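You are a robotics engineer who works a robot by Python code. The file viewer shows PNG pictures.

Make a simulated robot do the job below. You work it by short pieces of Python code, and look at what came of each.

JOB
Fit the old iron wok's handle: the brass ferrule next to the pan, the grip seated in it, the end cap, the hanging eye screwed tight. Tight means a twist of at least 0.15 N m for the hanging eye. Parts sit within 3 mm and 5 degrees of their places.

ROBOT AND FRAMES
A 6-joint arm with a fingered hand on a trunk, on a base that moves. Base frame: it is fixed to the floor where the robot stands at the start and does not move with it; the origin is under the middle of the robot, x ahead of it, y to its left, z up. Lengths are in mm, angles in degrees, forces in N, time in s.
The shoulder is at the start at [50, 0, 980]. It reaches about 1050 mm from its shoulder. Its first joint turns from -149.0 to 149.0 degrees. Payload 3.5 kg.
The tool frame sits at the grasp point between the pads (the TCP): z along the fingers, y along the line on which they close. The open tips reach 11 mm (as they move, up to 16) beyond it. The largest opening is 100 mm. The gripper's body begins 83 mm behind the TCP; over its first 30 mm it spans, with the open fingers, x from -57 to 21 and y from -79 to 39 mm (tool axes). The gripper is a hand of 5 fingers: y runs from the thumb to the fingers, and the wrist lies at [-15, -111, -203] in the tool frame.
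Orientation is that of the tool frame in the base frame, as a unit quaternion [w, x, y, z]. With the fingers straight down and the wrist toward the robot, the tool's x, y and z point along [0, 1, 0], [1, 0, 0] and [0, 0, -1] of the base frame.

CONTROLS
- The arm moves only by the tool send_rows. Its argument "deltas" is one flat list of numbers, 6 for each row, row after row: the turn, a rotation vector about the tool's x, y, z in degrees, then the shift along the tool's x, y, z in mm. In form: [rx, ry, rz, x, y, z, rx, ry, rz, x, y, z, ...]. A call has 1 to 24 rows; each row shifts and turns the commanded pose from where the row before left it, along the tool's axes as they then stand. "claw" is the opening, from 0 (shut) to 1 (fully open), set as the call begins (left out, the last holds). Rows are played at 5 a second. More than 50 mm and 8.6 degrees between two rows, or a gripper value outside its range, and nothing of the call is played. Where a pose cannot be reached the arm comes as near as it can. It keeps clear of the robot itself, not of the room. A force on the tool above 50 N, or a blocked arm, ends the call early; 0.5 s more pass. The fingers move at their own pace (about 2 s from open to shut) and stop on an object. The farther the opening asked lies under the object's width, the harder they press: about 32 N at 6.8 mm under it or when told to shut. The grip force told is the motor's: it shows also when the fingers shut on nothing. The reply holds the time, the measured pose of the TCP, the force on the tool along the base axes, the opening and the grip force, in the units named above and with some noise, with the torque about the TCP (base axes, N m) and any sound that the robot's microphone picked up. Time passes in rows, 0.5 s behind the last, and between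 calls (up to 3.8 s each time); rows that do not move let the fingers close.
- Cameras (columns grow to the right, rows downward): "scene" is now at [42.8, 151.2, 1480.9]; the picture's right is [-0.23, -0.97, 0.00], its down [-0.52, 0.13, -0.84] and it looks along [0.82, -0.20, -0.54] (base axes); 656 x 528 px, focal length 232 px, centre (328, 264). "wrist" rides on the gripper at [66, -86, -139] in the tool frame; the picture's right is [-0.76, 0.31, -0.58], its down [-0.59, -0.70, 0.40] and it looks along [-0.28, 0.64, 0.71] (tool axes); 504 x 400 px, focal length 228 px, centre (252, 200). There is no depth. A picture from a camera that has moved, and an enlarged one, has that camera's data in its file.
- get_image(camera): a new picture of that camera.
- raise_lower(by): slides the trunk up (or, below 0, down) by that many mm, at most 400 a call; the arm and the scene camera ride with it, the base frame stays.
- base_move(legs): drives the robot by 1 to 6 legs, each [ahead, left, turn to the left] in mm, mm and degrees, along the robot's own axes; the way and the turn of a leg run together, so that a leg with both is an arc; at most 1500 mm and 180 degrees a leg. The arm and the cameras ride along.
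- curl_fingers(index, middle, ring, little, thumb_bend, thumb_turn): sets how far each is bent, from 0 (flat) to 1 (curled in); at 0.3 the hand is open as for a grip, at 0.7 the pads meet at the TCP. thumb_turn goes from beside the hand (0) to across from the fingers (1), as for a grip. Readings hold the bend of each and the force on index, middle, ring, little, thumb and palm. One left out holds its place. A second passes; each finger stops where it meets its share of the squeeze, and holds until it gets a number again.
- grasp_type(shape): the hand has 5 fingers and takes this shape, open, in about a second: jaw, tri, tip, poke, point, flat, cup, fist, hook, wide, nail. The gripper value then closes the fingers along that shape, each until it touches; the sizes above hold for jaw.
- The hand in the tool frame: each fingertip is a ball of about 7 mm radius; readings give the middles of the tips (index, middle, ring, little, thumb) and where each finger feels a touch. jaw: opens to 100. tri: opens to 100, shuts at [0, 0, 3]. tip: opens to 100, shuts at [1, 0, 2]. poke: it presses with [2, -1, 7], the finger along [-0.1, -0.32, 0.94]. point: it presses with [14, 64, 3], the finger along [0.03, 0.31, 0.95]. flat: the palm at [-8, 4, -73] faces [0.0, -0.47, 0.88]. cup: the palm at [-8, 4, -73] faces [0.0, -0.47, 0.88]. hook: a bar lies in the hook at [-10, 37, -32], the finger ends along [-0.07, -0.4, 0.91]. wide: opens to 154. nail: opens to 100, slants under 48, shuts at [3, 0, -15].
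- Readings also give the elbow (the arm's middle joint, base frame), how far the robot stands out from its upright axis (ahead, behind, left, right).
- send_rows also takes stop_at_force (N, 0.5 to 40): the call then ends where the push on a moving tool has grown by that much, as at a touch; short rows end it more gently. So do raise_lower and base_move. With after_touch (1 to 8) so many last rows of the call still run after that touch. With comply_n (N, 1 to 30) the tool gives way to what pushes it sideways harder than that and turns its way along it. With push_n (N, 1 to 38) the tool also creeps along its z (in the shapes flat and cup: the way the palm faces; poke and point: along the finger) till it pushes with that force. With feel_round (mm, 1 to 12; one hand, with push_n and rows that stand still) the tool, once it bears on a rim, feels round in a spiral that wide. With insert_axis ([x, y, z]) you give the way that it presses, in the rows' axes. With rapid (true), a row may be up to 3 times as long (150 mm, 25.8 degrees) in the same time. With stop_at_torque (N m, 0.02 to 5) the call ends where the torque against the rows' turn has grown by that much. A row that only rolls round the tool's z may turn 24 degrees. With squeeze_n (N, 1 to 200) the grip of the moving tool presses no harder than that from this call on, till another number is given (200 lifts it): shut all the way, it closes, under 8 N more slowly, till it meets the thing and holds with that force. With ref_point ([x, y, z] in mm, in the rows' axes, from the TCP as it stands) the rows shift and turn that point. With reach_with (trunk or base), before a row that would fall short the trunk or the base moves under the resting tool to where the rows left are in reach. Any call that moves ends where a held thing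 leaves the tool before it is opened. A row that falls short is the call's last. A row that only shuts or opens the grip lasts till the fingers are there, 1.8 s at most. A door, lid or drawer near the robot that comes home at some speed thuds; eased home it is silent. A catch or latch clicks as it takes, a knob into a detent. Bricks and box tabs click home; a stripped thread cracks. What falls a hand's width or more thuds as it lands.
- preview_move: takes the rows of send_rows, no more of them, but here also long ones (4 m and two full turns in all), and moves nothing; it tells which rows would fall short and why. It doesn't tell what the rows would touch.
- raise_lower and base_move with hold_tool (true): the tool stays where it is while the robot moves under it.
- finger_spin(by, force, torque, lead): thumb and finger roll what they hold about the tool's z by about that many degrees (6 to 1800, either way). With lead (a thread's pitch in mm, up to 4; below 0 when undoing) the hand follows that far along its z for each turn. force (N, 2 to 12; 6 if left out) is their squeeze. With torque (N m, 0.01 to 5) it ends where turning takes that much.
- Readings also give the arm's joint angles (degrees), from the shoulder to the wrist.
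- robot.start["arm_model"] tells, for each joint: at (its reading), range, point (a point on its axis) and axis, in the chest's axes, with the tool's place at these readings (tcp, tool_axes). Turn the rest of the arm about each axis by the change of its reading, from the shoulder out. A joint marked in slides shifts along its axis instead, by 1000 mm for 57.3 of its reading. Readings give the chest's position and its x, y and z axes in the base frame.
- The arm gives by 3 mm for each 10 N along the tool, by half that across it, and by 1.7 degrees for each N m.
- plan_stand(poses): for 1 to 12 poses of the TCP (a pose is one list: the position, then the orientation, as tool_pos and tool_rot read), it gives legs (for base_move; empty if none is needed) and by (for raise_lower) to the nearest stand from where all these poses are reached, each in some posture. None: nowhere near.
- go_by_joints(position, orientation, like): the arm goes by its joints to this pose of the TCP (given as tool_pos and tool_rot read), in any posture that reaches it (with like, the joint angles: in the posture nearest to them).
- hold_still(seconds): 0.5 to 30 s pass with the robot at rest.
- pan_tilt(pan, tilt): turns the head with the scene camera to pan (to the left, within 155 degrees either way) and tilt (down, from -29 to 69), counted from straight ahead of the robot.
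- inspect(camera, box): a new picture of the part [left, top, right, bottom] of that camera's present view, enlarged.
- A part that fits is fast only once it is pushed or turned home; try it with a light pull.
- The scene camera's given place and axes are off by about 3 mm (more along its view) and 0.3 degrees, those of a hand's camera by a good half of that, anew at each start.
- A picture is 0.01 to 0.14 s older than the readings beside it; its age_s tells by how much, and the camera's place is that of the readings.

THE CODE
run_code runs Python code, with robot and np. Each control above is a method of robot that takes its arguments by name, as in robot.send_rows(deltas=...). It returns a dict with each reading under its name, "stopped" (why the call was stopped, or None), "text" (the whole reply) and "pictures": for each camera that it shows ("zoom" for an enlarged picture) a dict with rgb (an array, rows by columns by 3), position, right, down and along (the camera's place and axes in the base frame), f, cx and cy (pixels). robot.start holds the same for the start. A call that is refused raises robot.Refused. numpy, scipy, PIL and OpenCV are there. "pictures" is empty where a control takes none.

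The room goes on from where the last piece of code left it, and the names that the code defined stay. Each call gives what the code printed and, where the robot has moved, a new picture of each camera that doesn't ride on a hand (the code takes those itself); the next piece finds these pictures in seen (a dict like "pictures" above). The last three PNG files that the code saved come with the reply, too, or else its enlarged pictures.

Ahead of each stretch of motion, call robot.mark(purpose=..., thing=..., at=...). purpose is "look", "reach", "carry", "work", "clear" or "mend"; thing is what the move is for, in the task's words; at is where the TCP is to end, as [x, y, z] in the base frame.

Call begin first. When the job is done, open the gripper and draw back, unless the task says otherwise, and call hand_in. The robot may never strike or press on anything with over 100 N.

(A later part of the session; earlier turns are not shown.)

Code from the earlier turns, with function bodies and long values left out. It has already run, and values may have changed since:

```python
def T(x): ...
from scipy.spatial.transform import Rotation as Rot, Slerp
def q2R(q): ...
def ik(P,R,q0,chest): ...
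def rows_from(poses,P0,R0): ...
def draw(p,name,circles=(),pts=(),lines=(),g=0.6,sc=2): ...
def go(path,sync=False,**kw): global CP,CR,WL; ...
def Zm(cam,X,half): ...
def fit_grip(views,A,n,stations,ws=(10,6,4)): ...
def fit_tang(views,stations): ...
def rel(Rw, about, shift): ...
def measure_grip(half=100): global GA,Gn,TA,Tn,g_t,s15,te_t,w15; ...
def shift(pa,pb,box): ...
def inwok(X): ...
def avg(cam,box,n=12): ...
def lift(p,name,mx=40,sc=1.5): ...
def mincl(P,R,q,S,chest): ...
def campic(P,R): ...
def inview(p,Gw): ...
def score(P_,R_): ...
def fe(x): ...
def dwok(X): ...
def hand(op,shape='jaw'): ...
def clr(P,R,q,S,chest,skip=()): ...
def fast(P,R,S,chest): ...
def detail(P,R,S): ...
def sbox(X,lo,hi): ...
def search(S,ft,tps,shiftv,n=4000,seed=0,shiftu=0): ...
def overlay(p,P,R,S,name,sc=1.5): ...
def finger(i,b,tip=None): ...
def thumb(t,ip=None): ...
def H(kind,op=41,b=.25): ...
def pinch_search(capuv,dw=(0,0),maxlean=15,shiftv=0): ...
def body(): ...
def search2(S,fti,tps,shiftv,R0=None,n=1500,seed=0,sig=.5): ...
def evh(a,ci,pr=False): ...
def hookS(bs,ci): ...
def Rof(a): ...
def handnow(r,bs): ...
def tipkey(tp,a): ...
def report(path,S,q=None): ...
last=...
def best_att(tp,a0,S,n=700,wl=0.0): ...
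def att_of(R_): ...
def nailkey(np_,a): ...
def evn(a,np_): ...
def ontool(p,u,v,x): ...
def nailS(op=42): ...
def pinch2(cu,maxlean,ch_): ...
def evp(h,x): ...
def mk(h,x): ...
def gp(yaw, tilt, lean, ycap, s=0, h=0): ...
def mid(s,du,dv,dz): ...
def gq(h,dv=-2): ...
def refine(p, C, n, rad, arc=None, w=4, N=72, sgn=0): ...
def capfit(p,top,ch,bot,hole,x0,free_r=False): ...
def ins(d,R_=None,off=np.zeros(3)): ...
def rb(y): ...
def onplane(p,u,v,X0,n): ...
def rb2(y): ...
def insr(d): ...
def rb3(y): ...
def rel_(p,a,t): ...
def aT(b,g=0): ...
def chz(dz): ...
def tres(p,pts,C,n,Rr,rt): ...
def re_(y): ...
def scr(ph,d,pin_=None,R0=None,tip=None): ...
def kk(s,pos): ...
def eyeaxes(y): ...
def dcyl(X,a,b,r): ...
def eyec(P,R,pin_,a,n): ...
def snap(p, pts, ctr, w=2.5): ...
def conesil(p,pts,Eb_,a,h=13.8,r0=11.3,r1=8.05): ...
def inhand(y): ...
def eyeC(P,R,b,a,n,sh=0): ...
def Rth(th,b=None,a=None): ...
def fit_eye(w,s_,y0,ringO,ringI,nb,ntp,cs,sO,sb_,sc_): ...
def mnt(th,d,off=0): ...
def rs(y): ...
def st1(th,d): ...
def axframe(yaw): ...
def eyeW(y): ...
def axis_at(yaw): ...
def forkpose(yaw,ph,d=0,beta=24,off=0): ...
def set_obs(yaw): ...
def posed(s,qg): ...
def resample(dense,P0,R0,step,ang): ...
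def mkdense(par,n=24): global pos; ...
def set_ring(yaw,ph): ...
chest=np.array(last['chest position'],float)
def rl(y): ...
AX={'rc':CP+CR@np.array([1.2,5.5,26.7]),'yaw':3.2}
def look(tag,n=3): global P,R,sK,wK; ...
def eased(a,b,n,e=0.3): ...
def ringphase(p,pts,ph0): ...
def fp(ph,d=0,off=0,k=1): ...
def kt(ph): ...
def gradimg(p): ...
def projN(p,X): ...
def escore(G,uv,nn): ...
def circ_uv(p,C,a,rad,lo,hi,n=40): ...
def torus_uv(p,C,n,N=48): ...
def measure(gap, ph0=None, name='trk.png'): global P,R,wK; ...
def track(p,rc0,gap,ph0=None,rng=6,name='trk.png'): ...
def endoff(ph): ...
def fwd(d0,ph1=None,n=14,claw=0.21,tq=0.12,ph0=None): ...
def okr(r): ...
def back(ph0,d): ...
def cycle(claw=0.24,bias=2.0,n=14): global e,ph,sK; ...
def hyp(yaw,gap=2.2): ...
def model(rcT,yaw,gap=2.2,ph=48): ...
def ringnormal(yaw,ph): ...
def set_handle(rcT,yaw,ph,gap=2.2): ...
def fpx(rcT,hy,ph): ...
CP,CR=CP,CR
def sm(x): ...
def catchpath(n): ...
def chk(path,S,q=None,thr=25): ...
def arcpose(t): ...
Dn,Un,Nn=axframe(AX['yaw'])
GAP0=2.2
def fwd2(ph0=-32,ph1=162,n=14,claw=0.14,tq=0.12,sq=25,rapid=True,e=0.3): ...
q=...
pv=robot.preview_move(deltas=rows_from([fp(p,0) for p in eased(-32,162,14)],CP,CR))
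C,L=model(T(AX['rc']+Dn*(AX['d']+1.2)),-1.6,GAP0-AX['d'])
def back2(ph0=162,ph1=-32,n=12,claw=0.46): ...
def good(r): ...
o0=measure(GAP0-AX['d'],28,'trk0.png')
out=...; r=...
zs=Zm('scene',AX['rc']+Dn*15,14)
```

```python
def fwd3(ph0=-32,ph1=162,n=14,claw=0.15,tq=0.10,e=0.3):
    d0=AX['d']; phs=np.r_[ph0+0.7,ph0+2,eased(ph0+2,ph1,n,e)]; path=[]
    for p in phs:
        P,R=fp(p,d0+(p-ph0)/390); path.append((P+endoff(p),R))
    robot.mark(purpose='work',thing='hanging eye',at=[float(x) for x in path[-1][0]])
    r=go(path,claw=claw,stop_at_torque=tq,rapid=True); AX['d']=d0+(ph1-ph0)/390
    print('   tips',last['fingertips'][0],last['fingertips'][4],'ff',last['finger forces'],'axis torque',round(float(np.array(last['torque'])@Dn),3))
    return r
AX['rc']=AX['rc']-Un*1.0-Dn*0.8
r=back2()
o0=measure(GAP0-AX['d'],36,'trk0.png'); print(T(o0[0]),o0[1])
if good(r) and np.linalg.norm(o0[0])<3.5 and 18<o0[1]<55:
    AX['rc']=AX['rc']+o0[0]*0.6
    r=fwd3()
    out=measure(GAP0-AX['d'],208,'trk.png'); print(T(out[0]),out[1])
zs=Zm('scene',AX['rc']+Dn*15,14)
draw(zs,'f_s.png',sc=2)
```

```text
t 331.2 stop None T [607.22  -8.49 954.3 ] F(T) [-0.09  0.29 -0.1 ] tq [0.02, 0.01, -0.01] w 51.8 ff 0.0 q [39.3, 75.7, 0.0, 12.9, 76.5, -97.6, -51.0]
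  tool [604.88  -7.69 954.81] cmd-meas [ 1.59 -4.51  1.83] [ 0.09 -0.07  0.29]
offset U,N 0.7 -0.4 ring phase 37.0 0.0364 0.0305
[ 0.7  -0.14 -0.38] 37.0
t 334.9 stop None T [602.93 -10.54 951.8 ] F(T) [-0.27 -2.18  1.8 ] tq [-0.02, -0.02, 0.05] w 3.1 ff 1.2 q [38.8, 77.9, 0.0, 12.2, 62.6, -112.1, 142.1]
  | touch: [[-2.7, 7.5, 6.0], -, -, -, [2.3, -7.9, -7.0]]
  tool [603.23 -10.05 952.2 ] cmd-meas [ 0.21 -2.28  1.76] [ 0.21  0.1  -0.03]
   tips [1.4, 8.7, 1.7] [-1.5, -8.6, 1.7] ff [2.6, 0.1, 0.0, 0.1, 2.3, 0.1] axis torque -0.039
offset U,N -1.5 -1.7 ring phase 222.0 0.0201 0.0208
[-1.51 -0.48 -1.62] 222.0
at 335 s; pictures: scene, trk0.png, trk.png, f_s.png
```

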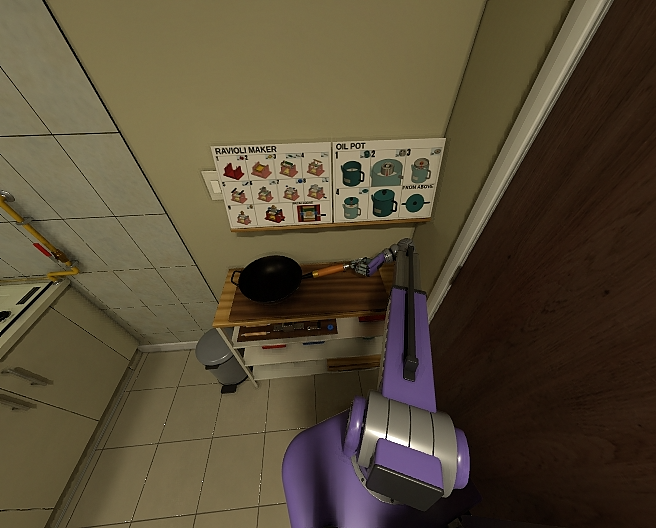

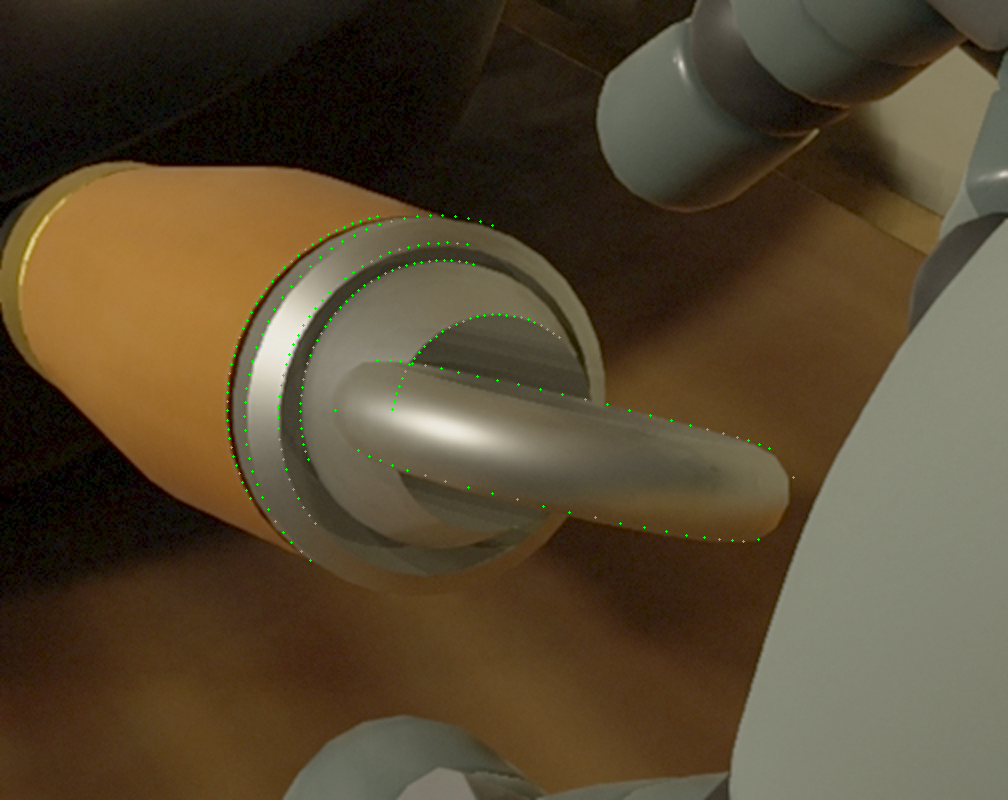

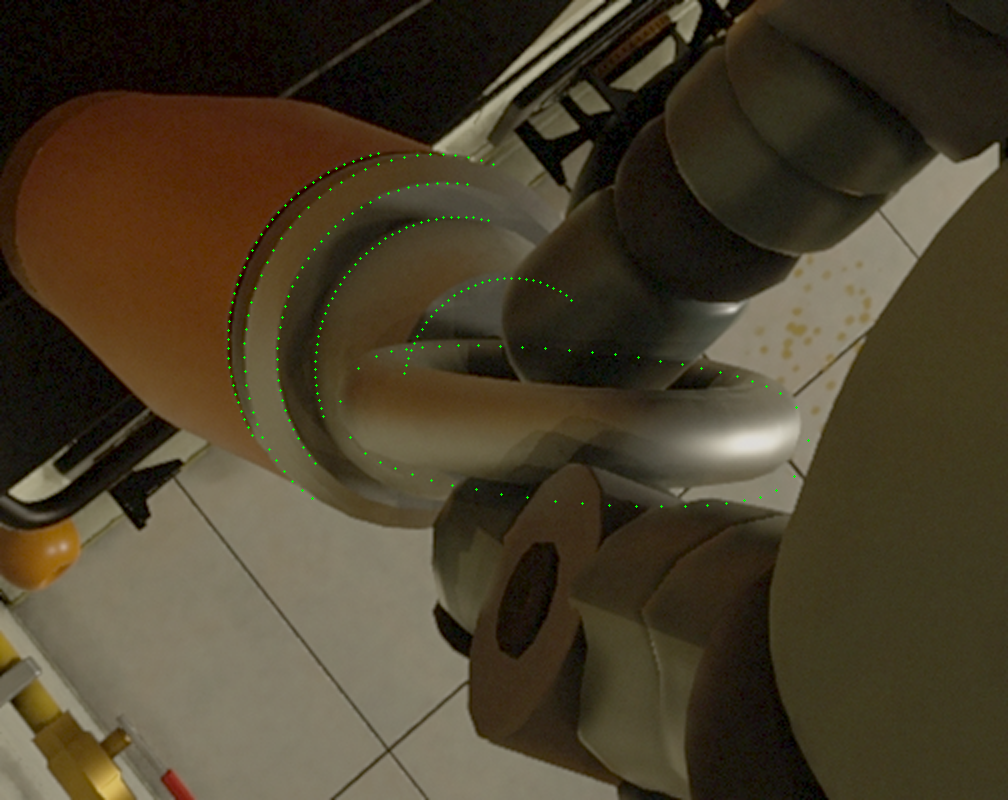

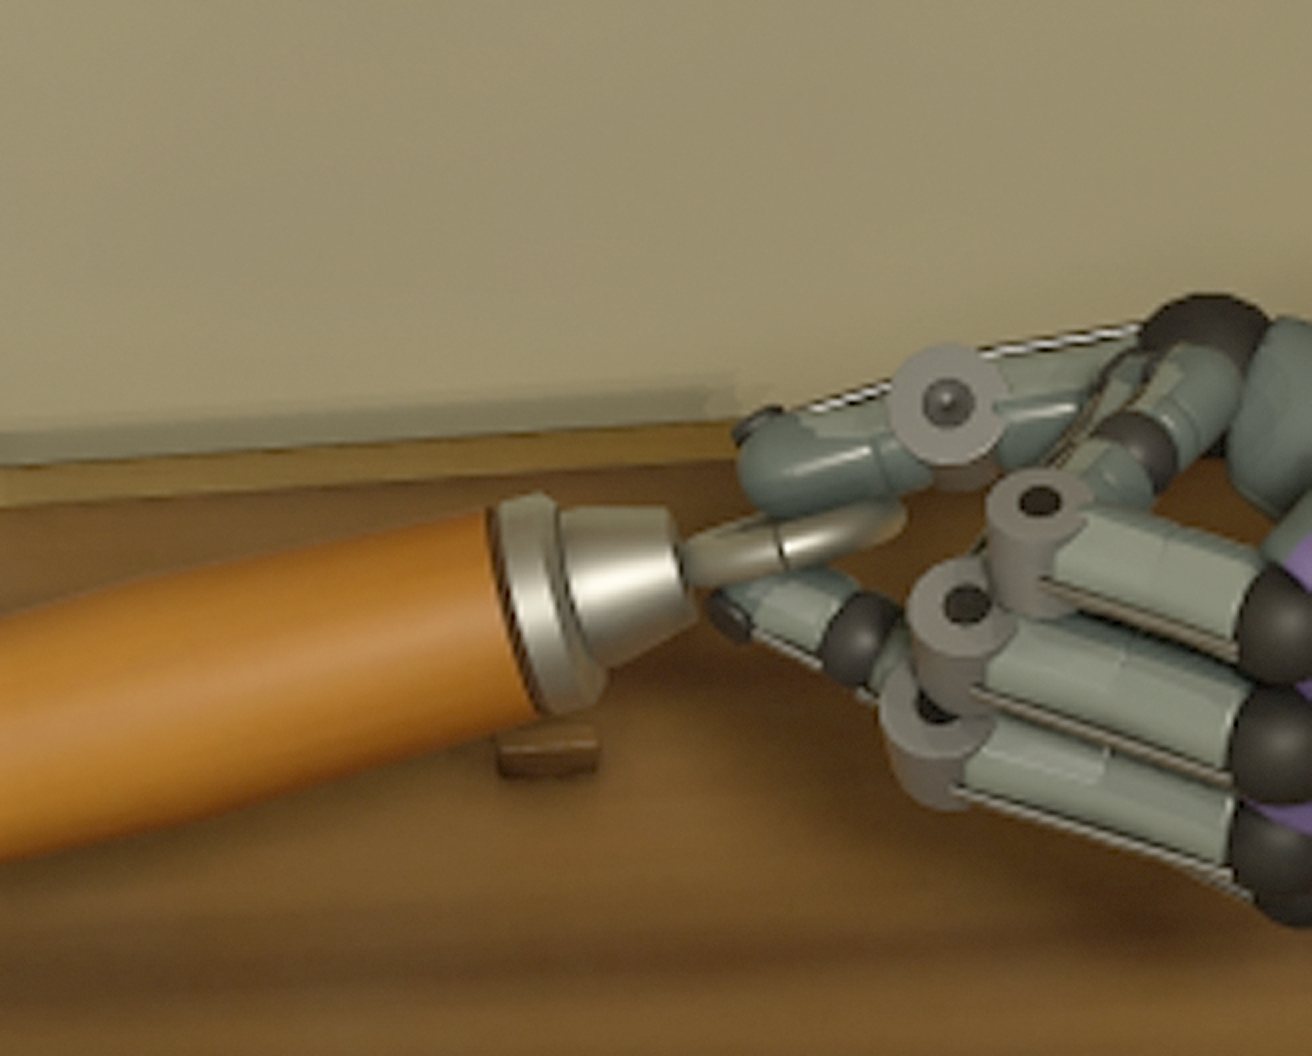

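```python
AX['rc']=AX['rc']-Un*0.7-Dn*1.5
r=back2()
o0=measure(GAP0-AX['d'],42,'trk0.png'); print(T(o0[0]),o0[1])
if good(r) and np.linalg.norm(o0[0])<3.5 and 18<o0[1]<60:
    AX['rc']=AX['rc']+o0[0]*0.5
    r=fwd3(claw=0.18)
    print(r['text'][:400])
    if not r['stopped']:
        out=measure(max(0,GAP0-AX['d']),214,'trk.png'); print(T(out[0]),out[1])
zs=Zm('scene',AX['rc']+Dn*15,14)
draw(zs,'f_s.png',sc=2)
```

```text
t 338.0 stop None T [606.22  -9.32 954.5 ] F(T) [-0.58 -0.49  0.  ] tq [0.03, 0.01, 0.0] w 45.4 ff 0.1 q [39.5, 75.7, 0.0, 12.9, 76.4, -97.7, -50.7]
  tool [605.99  -9.62 955.36] cmd-meas [ 0.18 -3.6   1.36] [ 0.08 -0.21  0.15]
offset U,N -1.0 -0.5 ring phase 41.0 0.0352 0.0298
[-1.   -0.13 -0.48] 41.0
t 341.7 stop None T [601.29  -9.26 951.1 ] F(T) [-0.4  -1.07  2.  ] tq [-0.04, 0.01, 0.07] w 3.1 ff 0.8 q [38.8, 77.9, 0.0, 12.1, 62.5, -112.2, 142.1]
  | touch: [[-1.4, 7.2, 6.1], -, -, -, [2.4, -9.9, -6.0]]
  tool [601.45  -9.75 951.84] cmd-meas [ 0.76 -3.58  2.19] [ 0.23  0.09 -0.12]
   tips [1.6, 9.4, 2.3] [-2.4, -11.7, 3.2] ff [1.8, 0.1, 0.1, 0.1, 2.0, 0.0] axis torque -0.025
time: 341.7
tool_pos: [572.0, -185.6, 951.1]
tool_rot: [0.652, -0.419, 0.621, 0.119]
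wrist_force: [-0.7, -0.9, 2.0]
torque: [-0.04, 0.01, 0.07]
grip_width: 3.1
finger_force: 0.8
shape: tip
bend: [0.69, 0.93, 0.95, 0.97, 0.68, 1.0]
finger forces: [1.8, 0.1, 0.1, 0.1, 2.0, 0.0]
fingertips: [[1.6, 9.4, 2.3], [-8.2, -13.0, -36.6], [-23.5, -17.2, -42.9], [-32.3, -16.7, -51.5], [-2.4, -11.7, 3.2]]
touch
offset U,N -1.1 -1.6 ring phase 214.0 0.022 0.0214
[-1.11 -0.46 -1.52] 214.0
at 342 s; pictures: scene, trk0.png, trk.png, f_s.png
```

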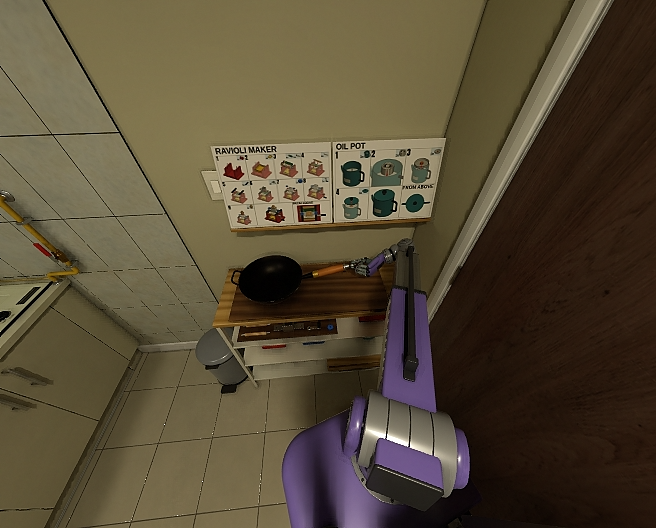

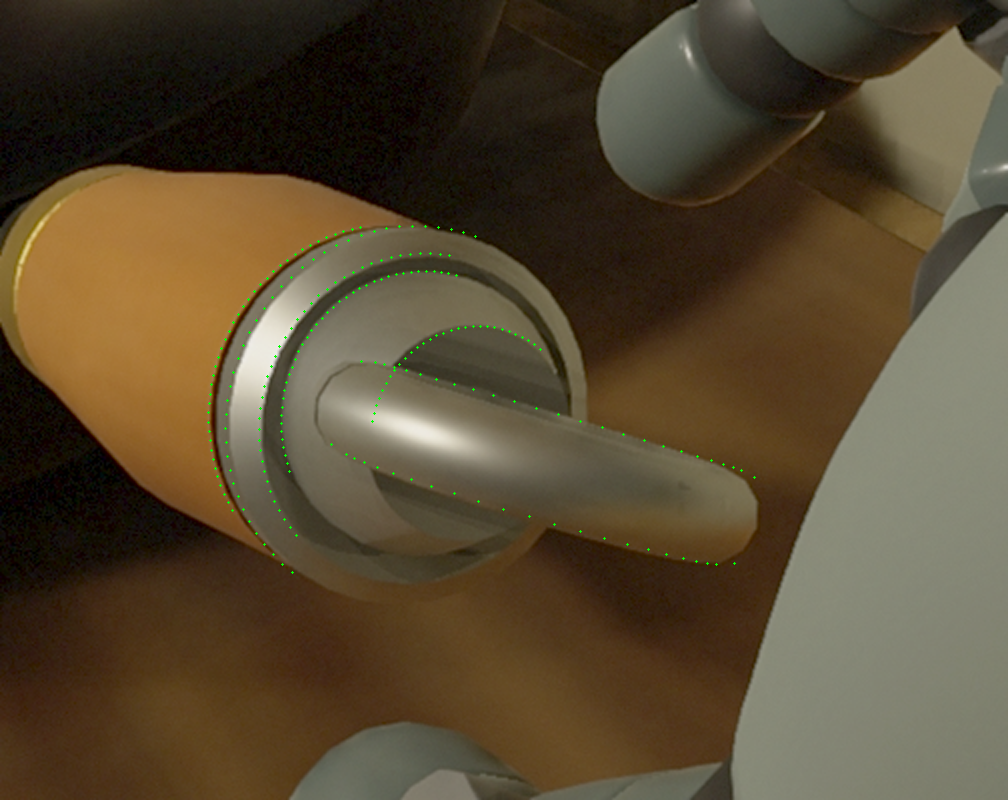

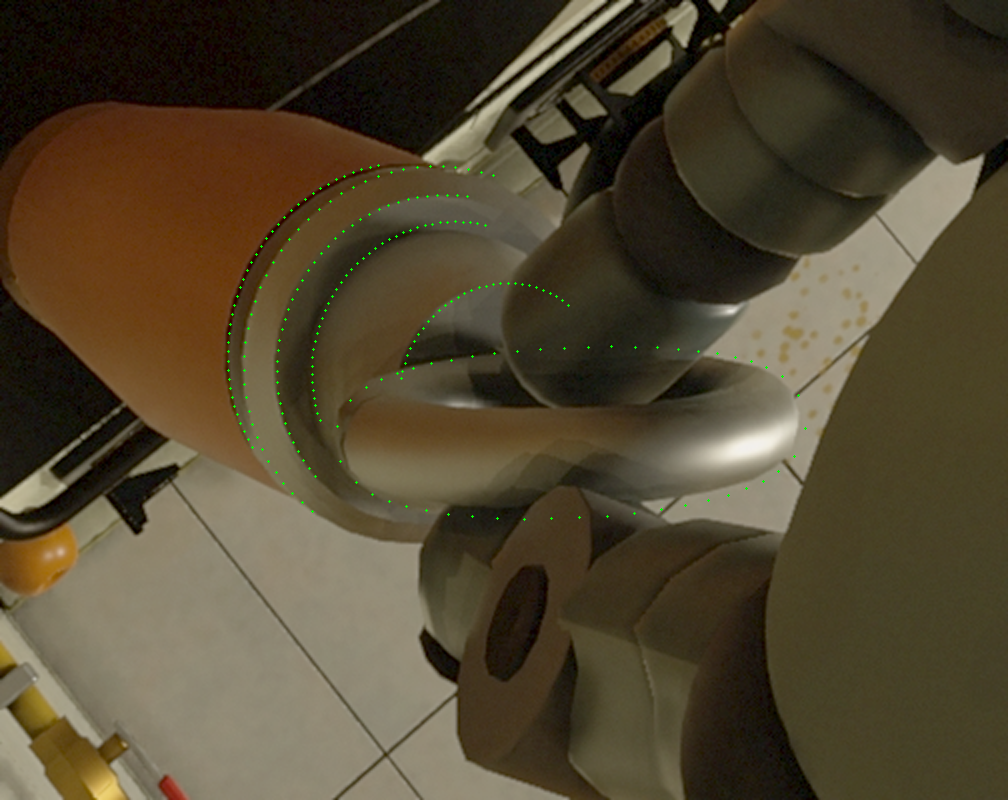

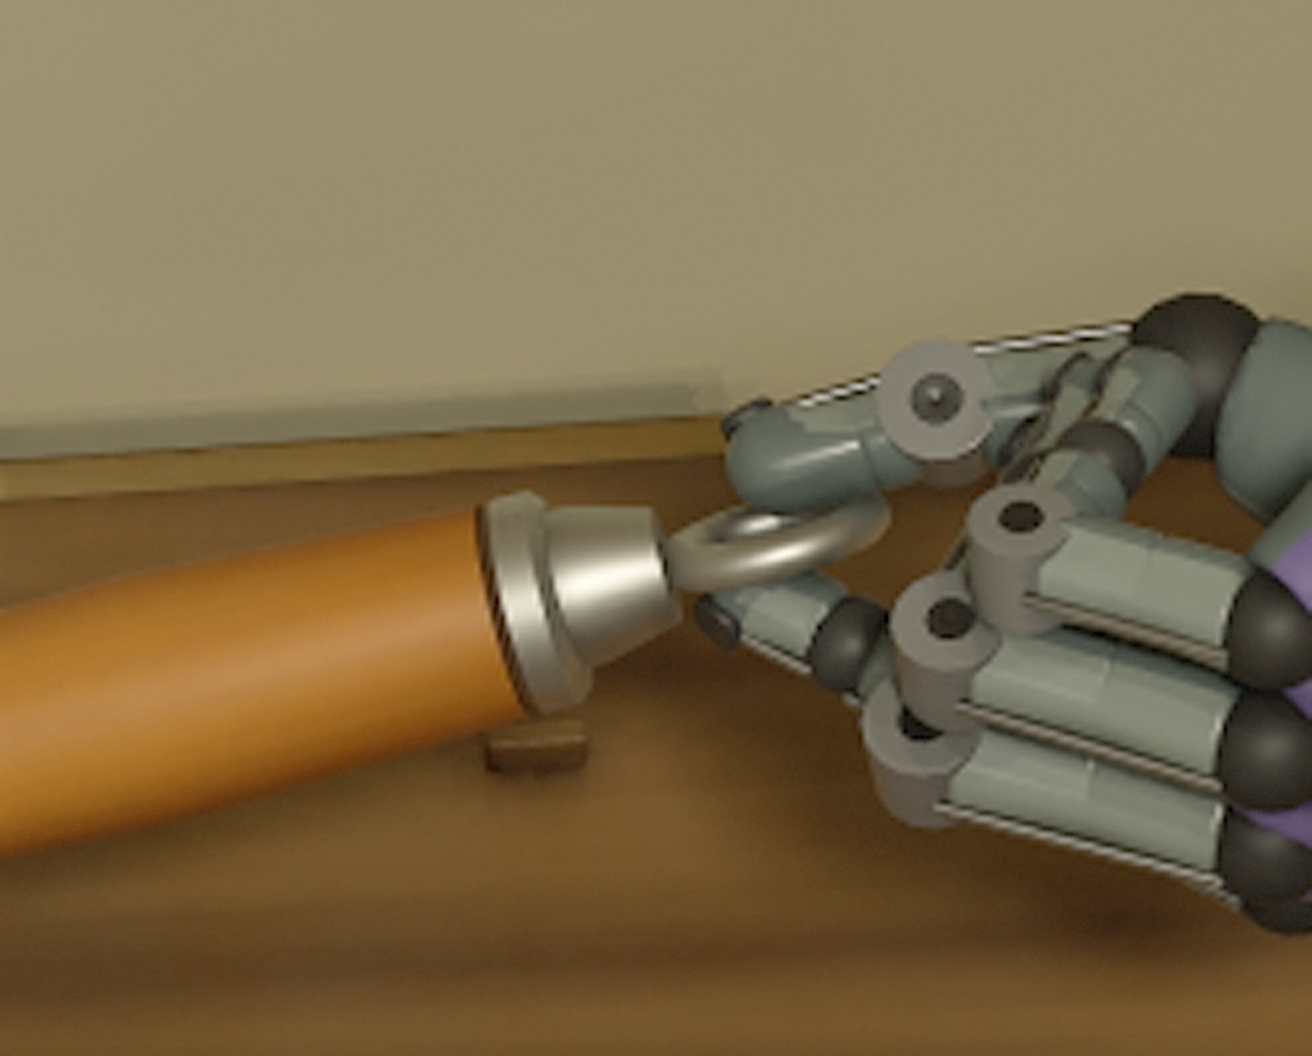

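```python
AX['rc']=AX['rc']-Un*0.7-Dn*0.5
r=back2()
o0=measure(max(0,GAP0-AX['d']),35,'trk0.png'); print(T(o0[0]),o0[1])
def turn(ph0,phs,tq,claw=None,**kw):
    d0=AX['d']; path=[fp(p,d0) for p in phs]
    robot.mark(purpose='work',thing='hanging eye',at=[float(x) for x in path[-1][0]])
    if claw is not None: kw['claw']=claw
    r=go(path,stop_at_torque=tq,**kw)
    print('   tips',last['fingertips'][0],last['fingertips'][4],'ff',last['finger forces'],'axis torque',round(float(np.array(last['torque'])@Dn),3))
    return r
def phnow():
    R=q2R(last['tool_rot']); ps=np.arange(-60,200,0.5)
    return ps[np.argmin([Rot.from_matrix(fp(p,0)[1].T@R).magnitude() for p in ps])]
print('phase',phnow())
if good(r) and np.linalg.norm(o0[0])<3.5 and 18<o0[1]<60:
    AX['rc']=AX['rc']+o0[0]*0.5
    phs=np.r_[-31.3,-30,-27,-22,-15+7.5*np.arange(20)]
    r=turn(-32,phs,0.14,claw=0.15)
    print(r['text'][:700]); print('phase',phnow())
zs=Zm('scene',AX['rc']+Dn*15,14); zw=Zm('wrist',AX['rc']+Dn*12,45)
draw(zs,'f_s.png',sc=2); draw(zw,'f_w.png',sc=2)
```

```text
t 344.7 stop None T [604.8   -9.12 953.5 ] F(T) [-0.52  0.68 -0.6 ] tq [-0.04, -0.03, 0.01] w 45.5 ff 0.1 q [39.4, 75.7, 0.0, 12.8, 76.2, -97.6, -51.2]
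  tool [604.68  -9.25 954.9 ] cmd-meas [ 0.28 -4.02  1.58] [0.03 0.14 0.35]
offset U,N 0.5 0.5 ring phase 35.0 0.0341 0.0285
[0.5  0.14 0.48] 35.0
phase -32.5
t 350.2 stop stopped in row 23: the torque grew by the amount asked; the commanded pose is now the measured one T [600.92 -11.47 952.5 ] F(T) [ 0.62 -0.33  1.  ] tq [-0.08, -0.12, -0.01] w 6.2 ff 0.9 q [39.4, 77.4, 0.0, 11.4, 58.4, -104.7, 91.3]
  | touch: [[-3.0, 13.6, 5.2], -, -, -, [-2.3, -10.2, 0.7]]
  | stopped in row 23: the torque grew by the amount asked; the commanded pose is now the measured one
  tool [600.18 -10.25 952.5 ] cmd-meas [0. 0. 0.] [0. 0. 0.]
   tips [2.8, 12.7, 3.1] [-7.0, -12.1, 2.5] ff [8.5, 0.0, 0.0, 0.0, 6.4, 0.0] axis torque -0.129
time: 350.2
tool_pos: [571.0, -187.6, 952.5]
tool_rot: [0.755, -0.589, 0.284, -0.057]
wrist_force: [0.5, -0.5, 1.0]
torque: [-0.08, -0.12, -0.01]
grip_width: 6.2
finger_force: 0.9
shape: tip
bend: [0.66, 0.93, 0.95, 0.97, 0.68, 1.0]
finger forces: [8.5, 0.0, 0.0, 0.0, 6.4, 0.0]
fingertips: [[2.8, 12.7, 3.1], [-8.6, -12.2, -35.1], [-22.6, -16.5, -42.7], [-32.9, -16.2, -50.3], [-7.0, -12.1, 2.5]]
touch: [[-3.0, 13.6, 5.2], -, -, -, [-2.3, -10.2, 0.7]]
joint angles: [39.4, 77.4, 0.0, 11.4, 58.4, -104.7, 91.3]
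elbow: [411.4, -323.2, 1055.2]
joints allow a turn about the tool's z of: [20.0, -150.0]
trunk travel left (down, up): [-675.0, 35.0]
robot x, y, heading: [-74.4, 38.7, -0.2]
stands out: [
phase 112.5
at 350 s; pictures: scene, trk0.png, f_s.png, f_w.png
```

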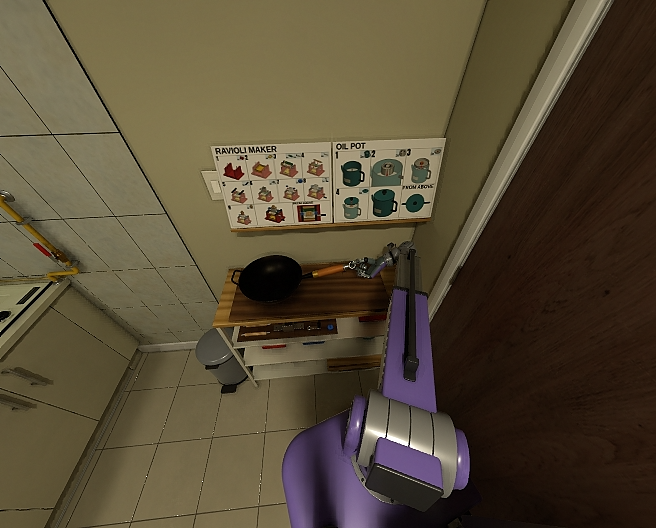

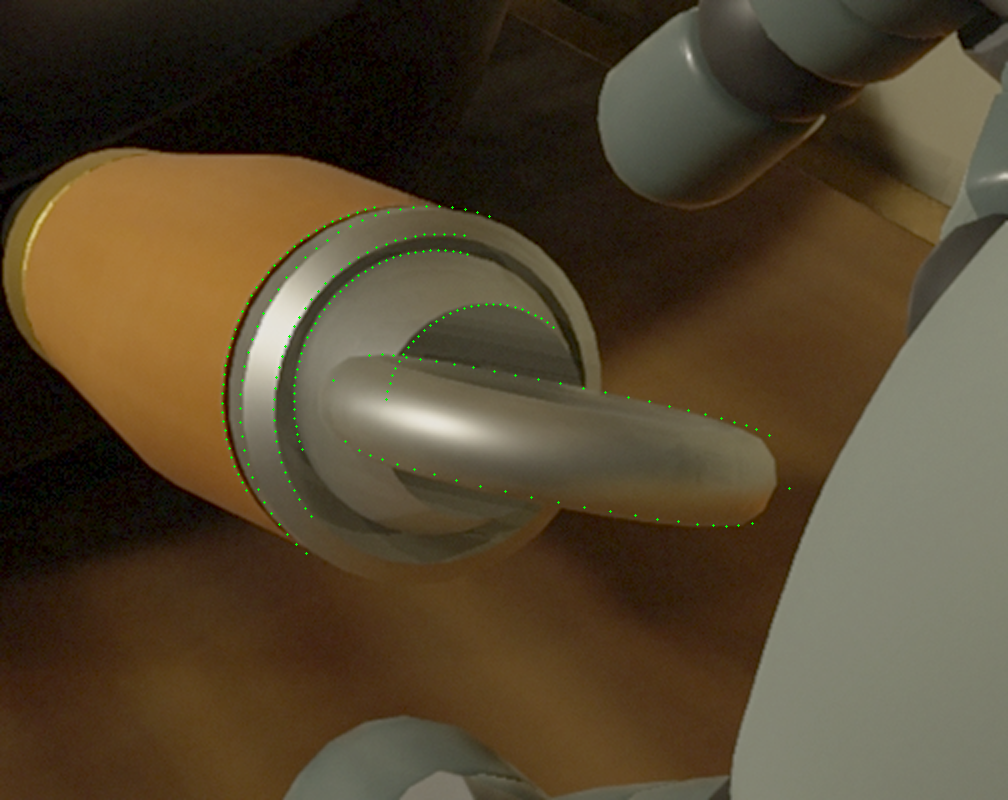

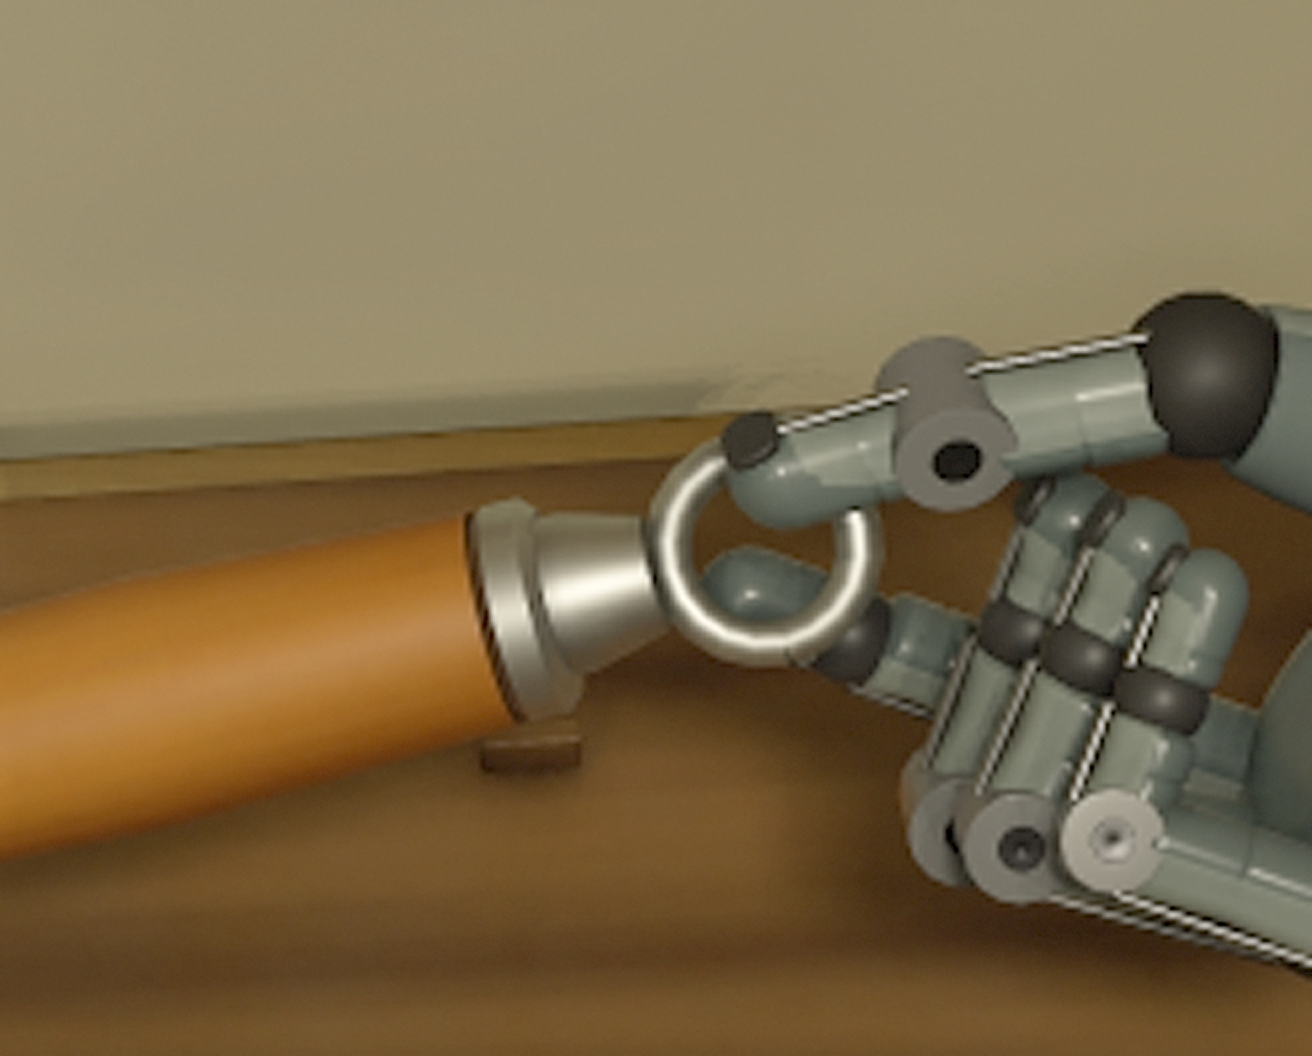

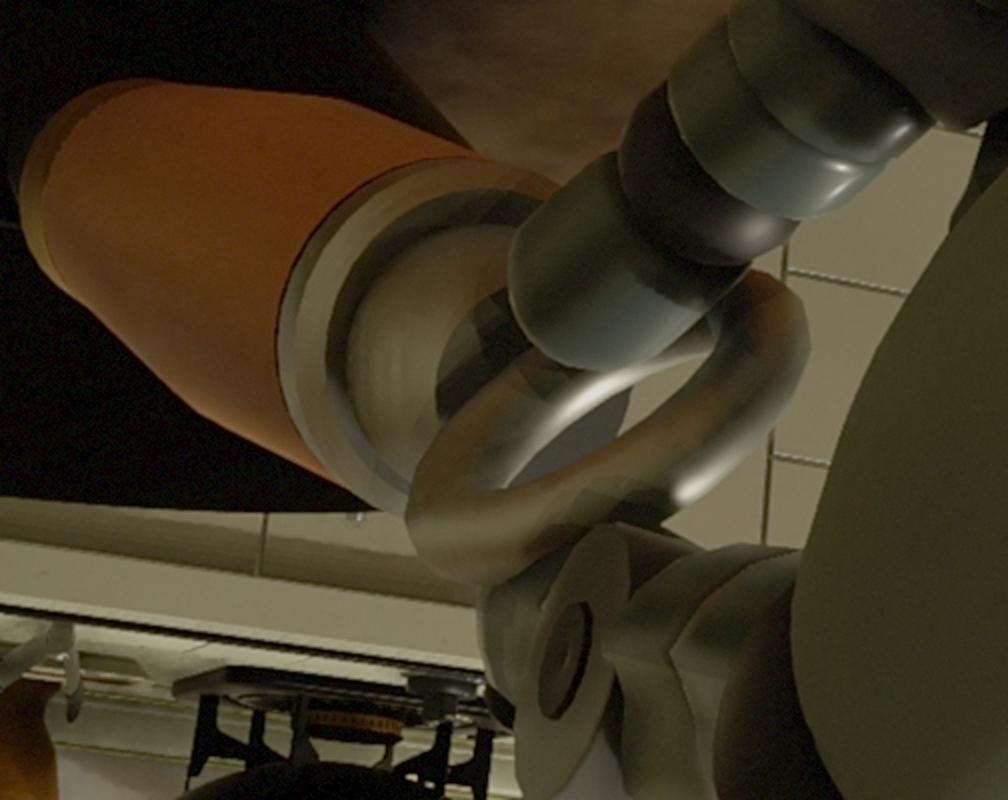

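```python
o1=measure(0.0,140,'trk.png'); print(T(o1[0]),o1[1])
cB=AX['rc']+o1[0]+Dn*AX['d']
print('ring in tool',(CR.T@(cB-CP)).round(1),'axis in tool',(CR.T@Dn).round(2))
print(T(CR[:,0]),T(CR[:,1]))
print(last['text'])
```

```text
offset U,N -4.1 -2.1 ring phase 133.0 0.0285 0.022
[-4.12 -0.54 -2.  ] 133.0
ring in tool [-0.9 -0.4 -1.1] axis in tool [-0.02  0.48  0.88]
[ 0.92 -0.16 -0.36] [-0.32  0.21 -0.92]
time: 350.2
tool_pos: [571.0, -187.6, 952.5]
tool_rot: [0.755, -0.589, 0.284, -0.057]
wrist_force: [0.5, -0.5, 1.0]
torque: [-0.08, -0.12, -0.01]
grip_width: 6.2
finger_force: 0.9
shape: tip
bend: [0.66, 0.93, 0.95, 0.97, 0.68, 1.0]
finger forces: [8.5, 0.0, 0.0, 0.0, 6.4, 0.0]
fingertips: [[2.8, 12.7, 3.1], [-8.6, -12.2, -35.1], [-22.6, -16.5, -42.7], [-32.9, -16.2, -50.3], [-7.0, -12.1, 2.5]]
touch: [[-3.0, 13.6, 5.2], -, -, -, [-2.3, -10.2, 0.7]]
joint angles: [39.4, 77.4, 0.0, 11.4, 58.4, -104.7, 91.3]
elbow: [411.4, -323.2, 1055.2]
joints allow a turn about the tool's z of: [20.0, -150.0]
trunk travel left (down, up): [-675.0, 35.0]
robot x, y, heading: [-74.4, 38.7, -0.2]
stands out: [671.0, 334.0, 310.0, 479.0]
chest position: [-77.0, 33.8, 1180.1]
chest axes: [[1.0, -0.0014, -0.0006], [0.0014, 1.0, 0.0002], [0.0006, -0.0002, 1.0]]
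head pan, tilt: [-22.0, 45.0]
stopped in row 23: the torque grew by the amount asked; the commanded pose is now the measured one
at 350 s; pictures: trk.png
```

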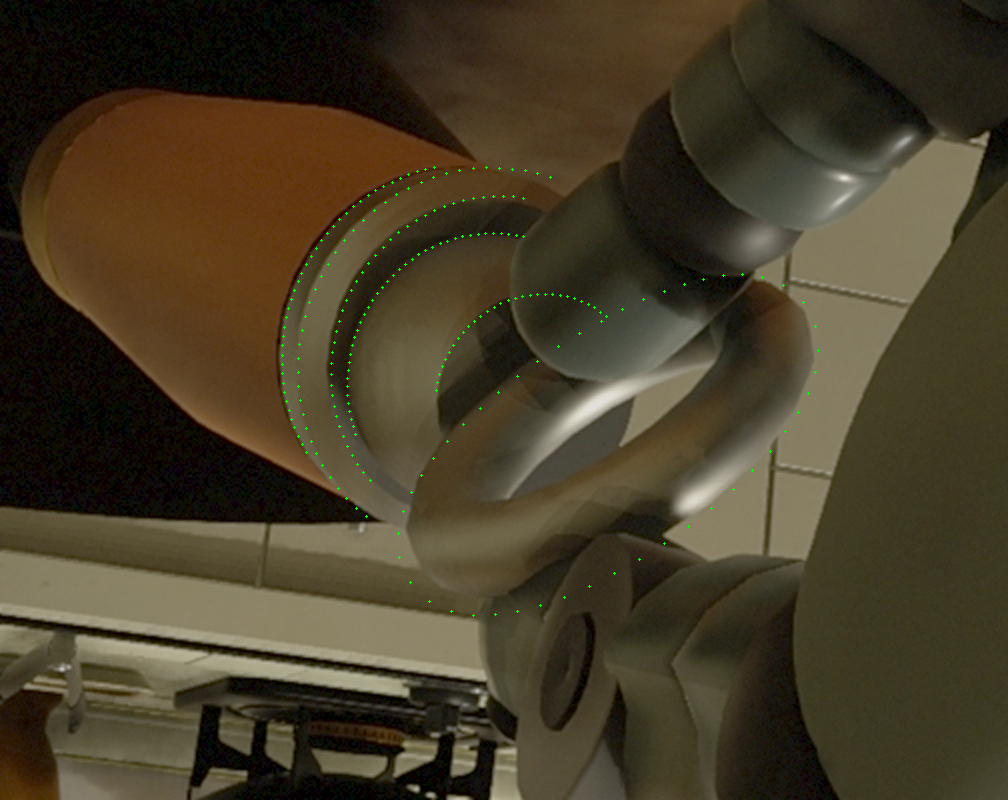

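```python
def Rax(a,deg): return Rot.from_rotvec(np.radians(deg)*np.asarray(a)).as_matrix()
print('sign check',np.degrees(Rot.from_matrix((Rax(Dn,10)@fp(100,0)[1]).T@fp(110,0)[1]).magnitude()))
def more(angs,tq,kx=0.07):
    P_,R_=CP.copy(),CR.copy(); path=[]
    for a in angs:
        Q=Rax(Dn,a); R=Q@R_
        path.append((cB+Q@(P_-cB)+R[:,0]*kx*a,R))
    robot.mark(purpose='work',thing='hanging eye',at=[float(x) for x in path[-1][0]])
    r=go(path,stop_at_torque=tq)
    print('   tips',last['fingertips'][0],last['fingertips'][4],'ff',last['finger forces'],'axis torque',round(float(np.array(last['torque'])@Dn),3),'phase',phnow())
    return r
r=more(np.r_[1.5,np.arange(4,29,3)],0.09)
zs=Zm('scene',AX['rc']+Dn*15,14); zw=Zm('wrist',AX['rc']+Dn*12,45)
draw(zs,'f_s.png',sc=2); draw(zw,'f_w.png',sc=2)
```

```text
sign check 0.2998755564514373
t 352.6 stop stopped in row 9: the torque grew by the amount asked; the commanded pose is now the measured one T [602.68 -10.72 951.1 ] F(T) [0.68 0.84 0.1 ] tq [-0.13, -0.14, -0.01] w 6.0 ff 1.2 q [39.2, 77.9, 0.0, 11.5, 58.7, -107.3, 112.0]
  | touch: [[-3.0, 14.2, 3.5], -, -, -, [-3.7, -10.4, 1.9]]
  | stopped in row 9: the torque grew by the amount asked; the commanded pose is now the measured one
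  tool [601.86 -12.14 952.3 ] cmd-meas [0. 0. 0.] [0. 0. 0.]
   tips [2.8, 12.7, 3.1] [-9.8, -12.3, 2.9] ff [9.7, 0.0, 0.0, 0.0, 8.3, 0.0] axis torque -0.163 phase 132.5
at 353 s; pictures: scene, f_s.png, f_w.png
```

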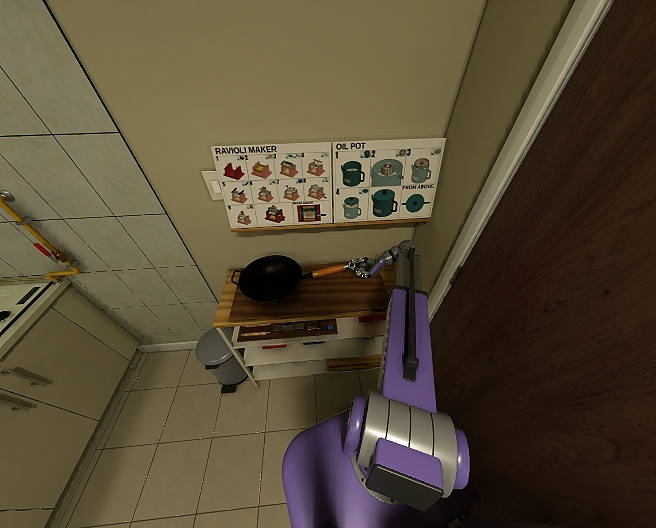

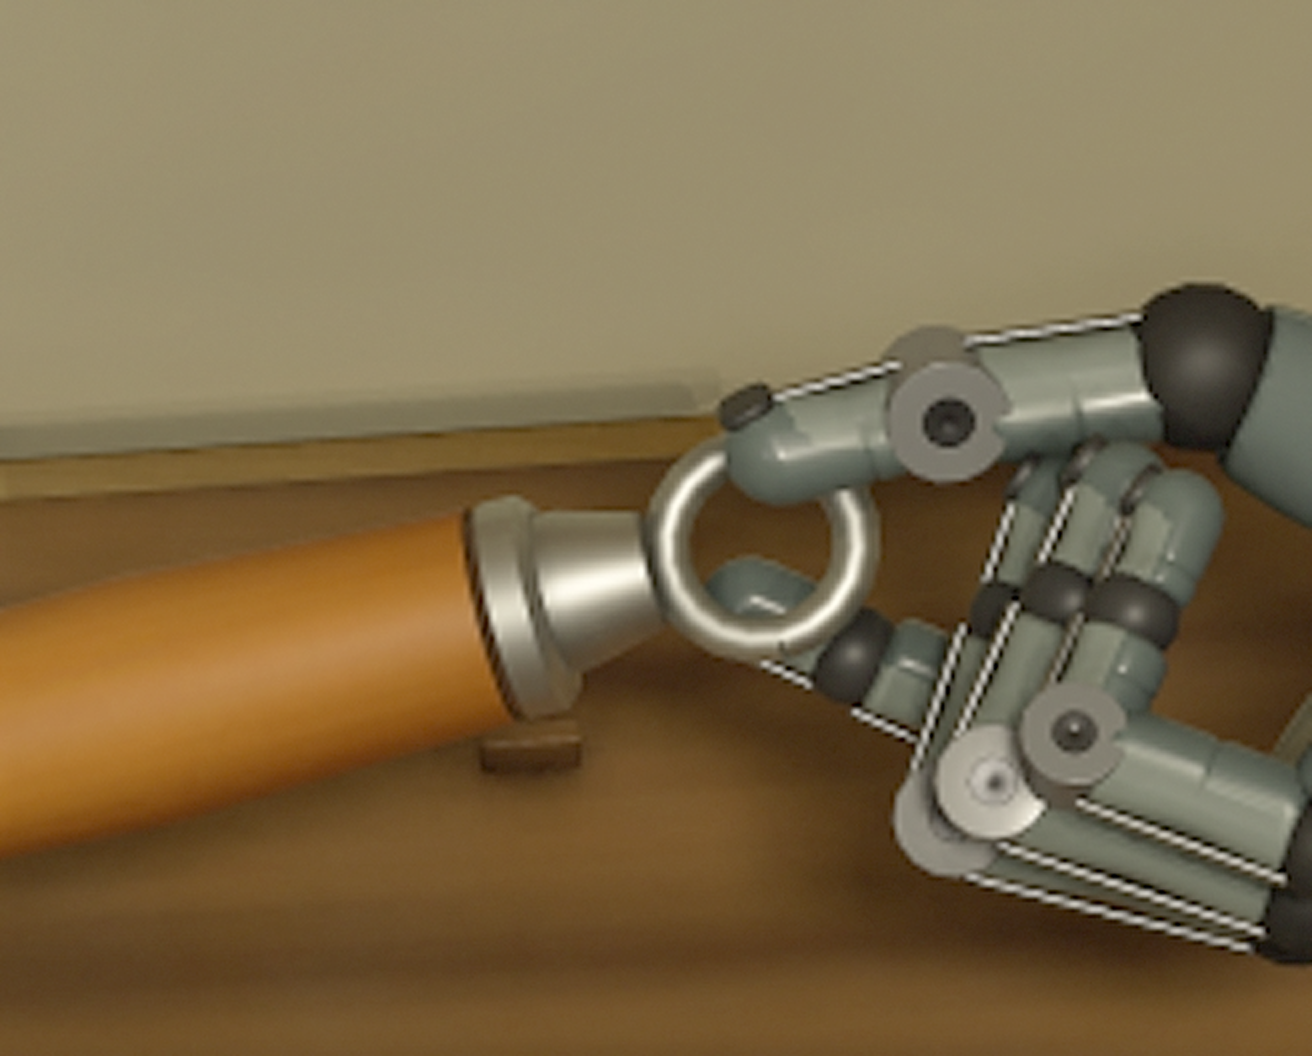

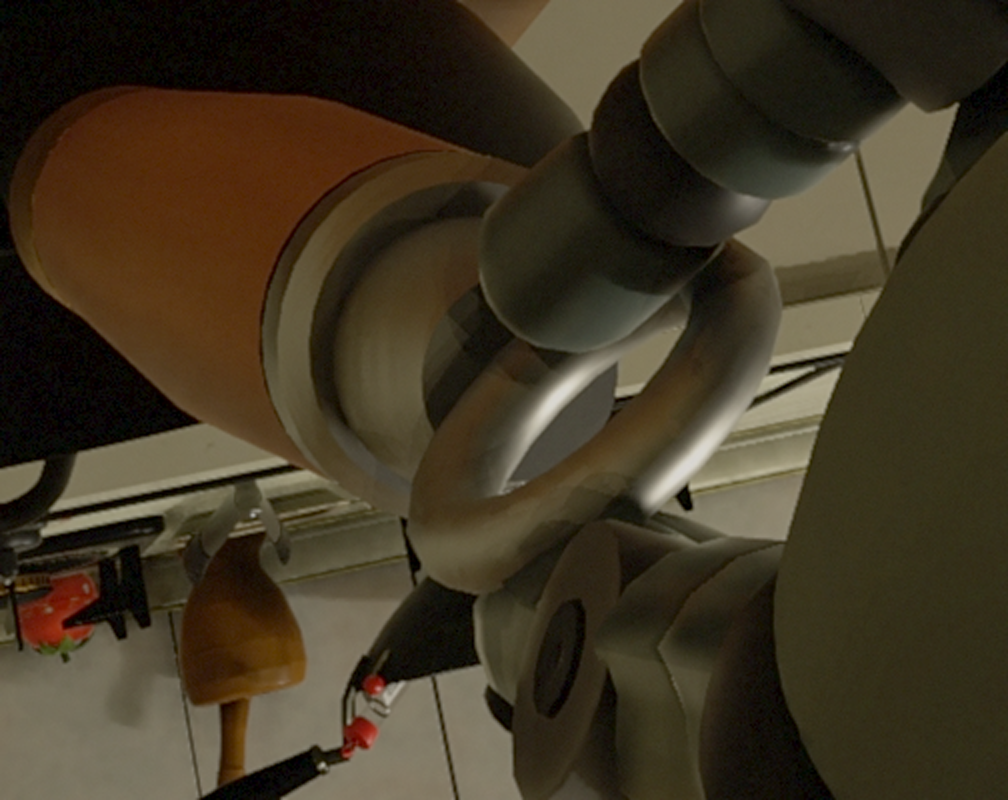

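```python
r=more(np.r_[1.5,np.arange(4,29,3)],0.12)
r=robot.hold_still(seconds=1.0); print(r['text'][:520]); print('axis torque',np.array(r['torque'])@Dn)
zs=Zm('scene',AX['rc']+Dn*15,14); zw=Zm('wrist',AX['rc']+Dn*12,45)
draw(zs,'f_s.png',sc=2); draw(zw,'f_w.png',sc=2)
```

```text
t 355.9 stop None T [602.4  -11.85 947.2 ] F(T) [ 0.78 -0.49 -2.3 ] tq [0.01, -0.01, 0.04] w 20.6 ff 0.1 q [38.9, 78.0, 0.0, 12.0, 61.1, -111.2, 140.9]
  | touch: [[-4.3, 17.1, -5.0], -, -, -, -]
  tool [601.68 -12.64 947.06] cmd-meas [ 0.03 -0.46  2.42] [ 0.13  0.24 -0.46]
   tips [0.7, 13.4, 3.3] [-0.2, -15.6, 3.2] ff [1.7, 0.0, 0.0, 0.0, 0.0, 0.0] axis torque -0.018 phase 161.0
time: 356.9
tool_pos: [572.1, -188.1, 947.5]
tool_rot: [0.648, -0.43, 0.619, 0.107]
wrist_force: [1.4, -0.4, -0.6]
mean force: [0.27, -0.66, -1.91]
torque: [-0.04, -0.02, 0.0]
grip_width: 23.1
finger_force: 0.1
shape: tip
bend: [0.68, 0.91, 0.94, 0.96, 0.64, 1.0]
finger forces: [0.8, 0.0, 0.1, 0.0, 0.1, 0.1]
fingertips: [[1.1, 12.2, 1.6], [-9.3, -10.1, -33.5], [-22.8, -17.5, -40.5], [-32.3, -15.9, -48.9], [-0.2, -15.6, 3.2]]
touch: [[-3.4, 15.0, -7.3], -, -, -, -]
joint angles: [38.9, 78.0, 0.0, 12.0, 61.1, -111.2,
axis torque -0.030163326345898873
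at 358 s; pictures: scene, f_s.png, f_w.png
```

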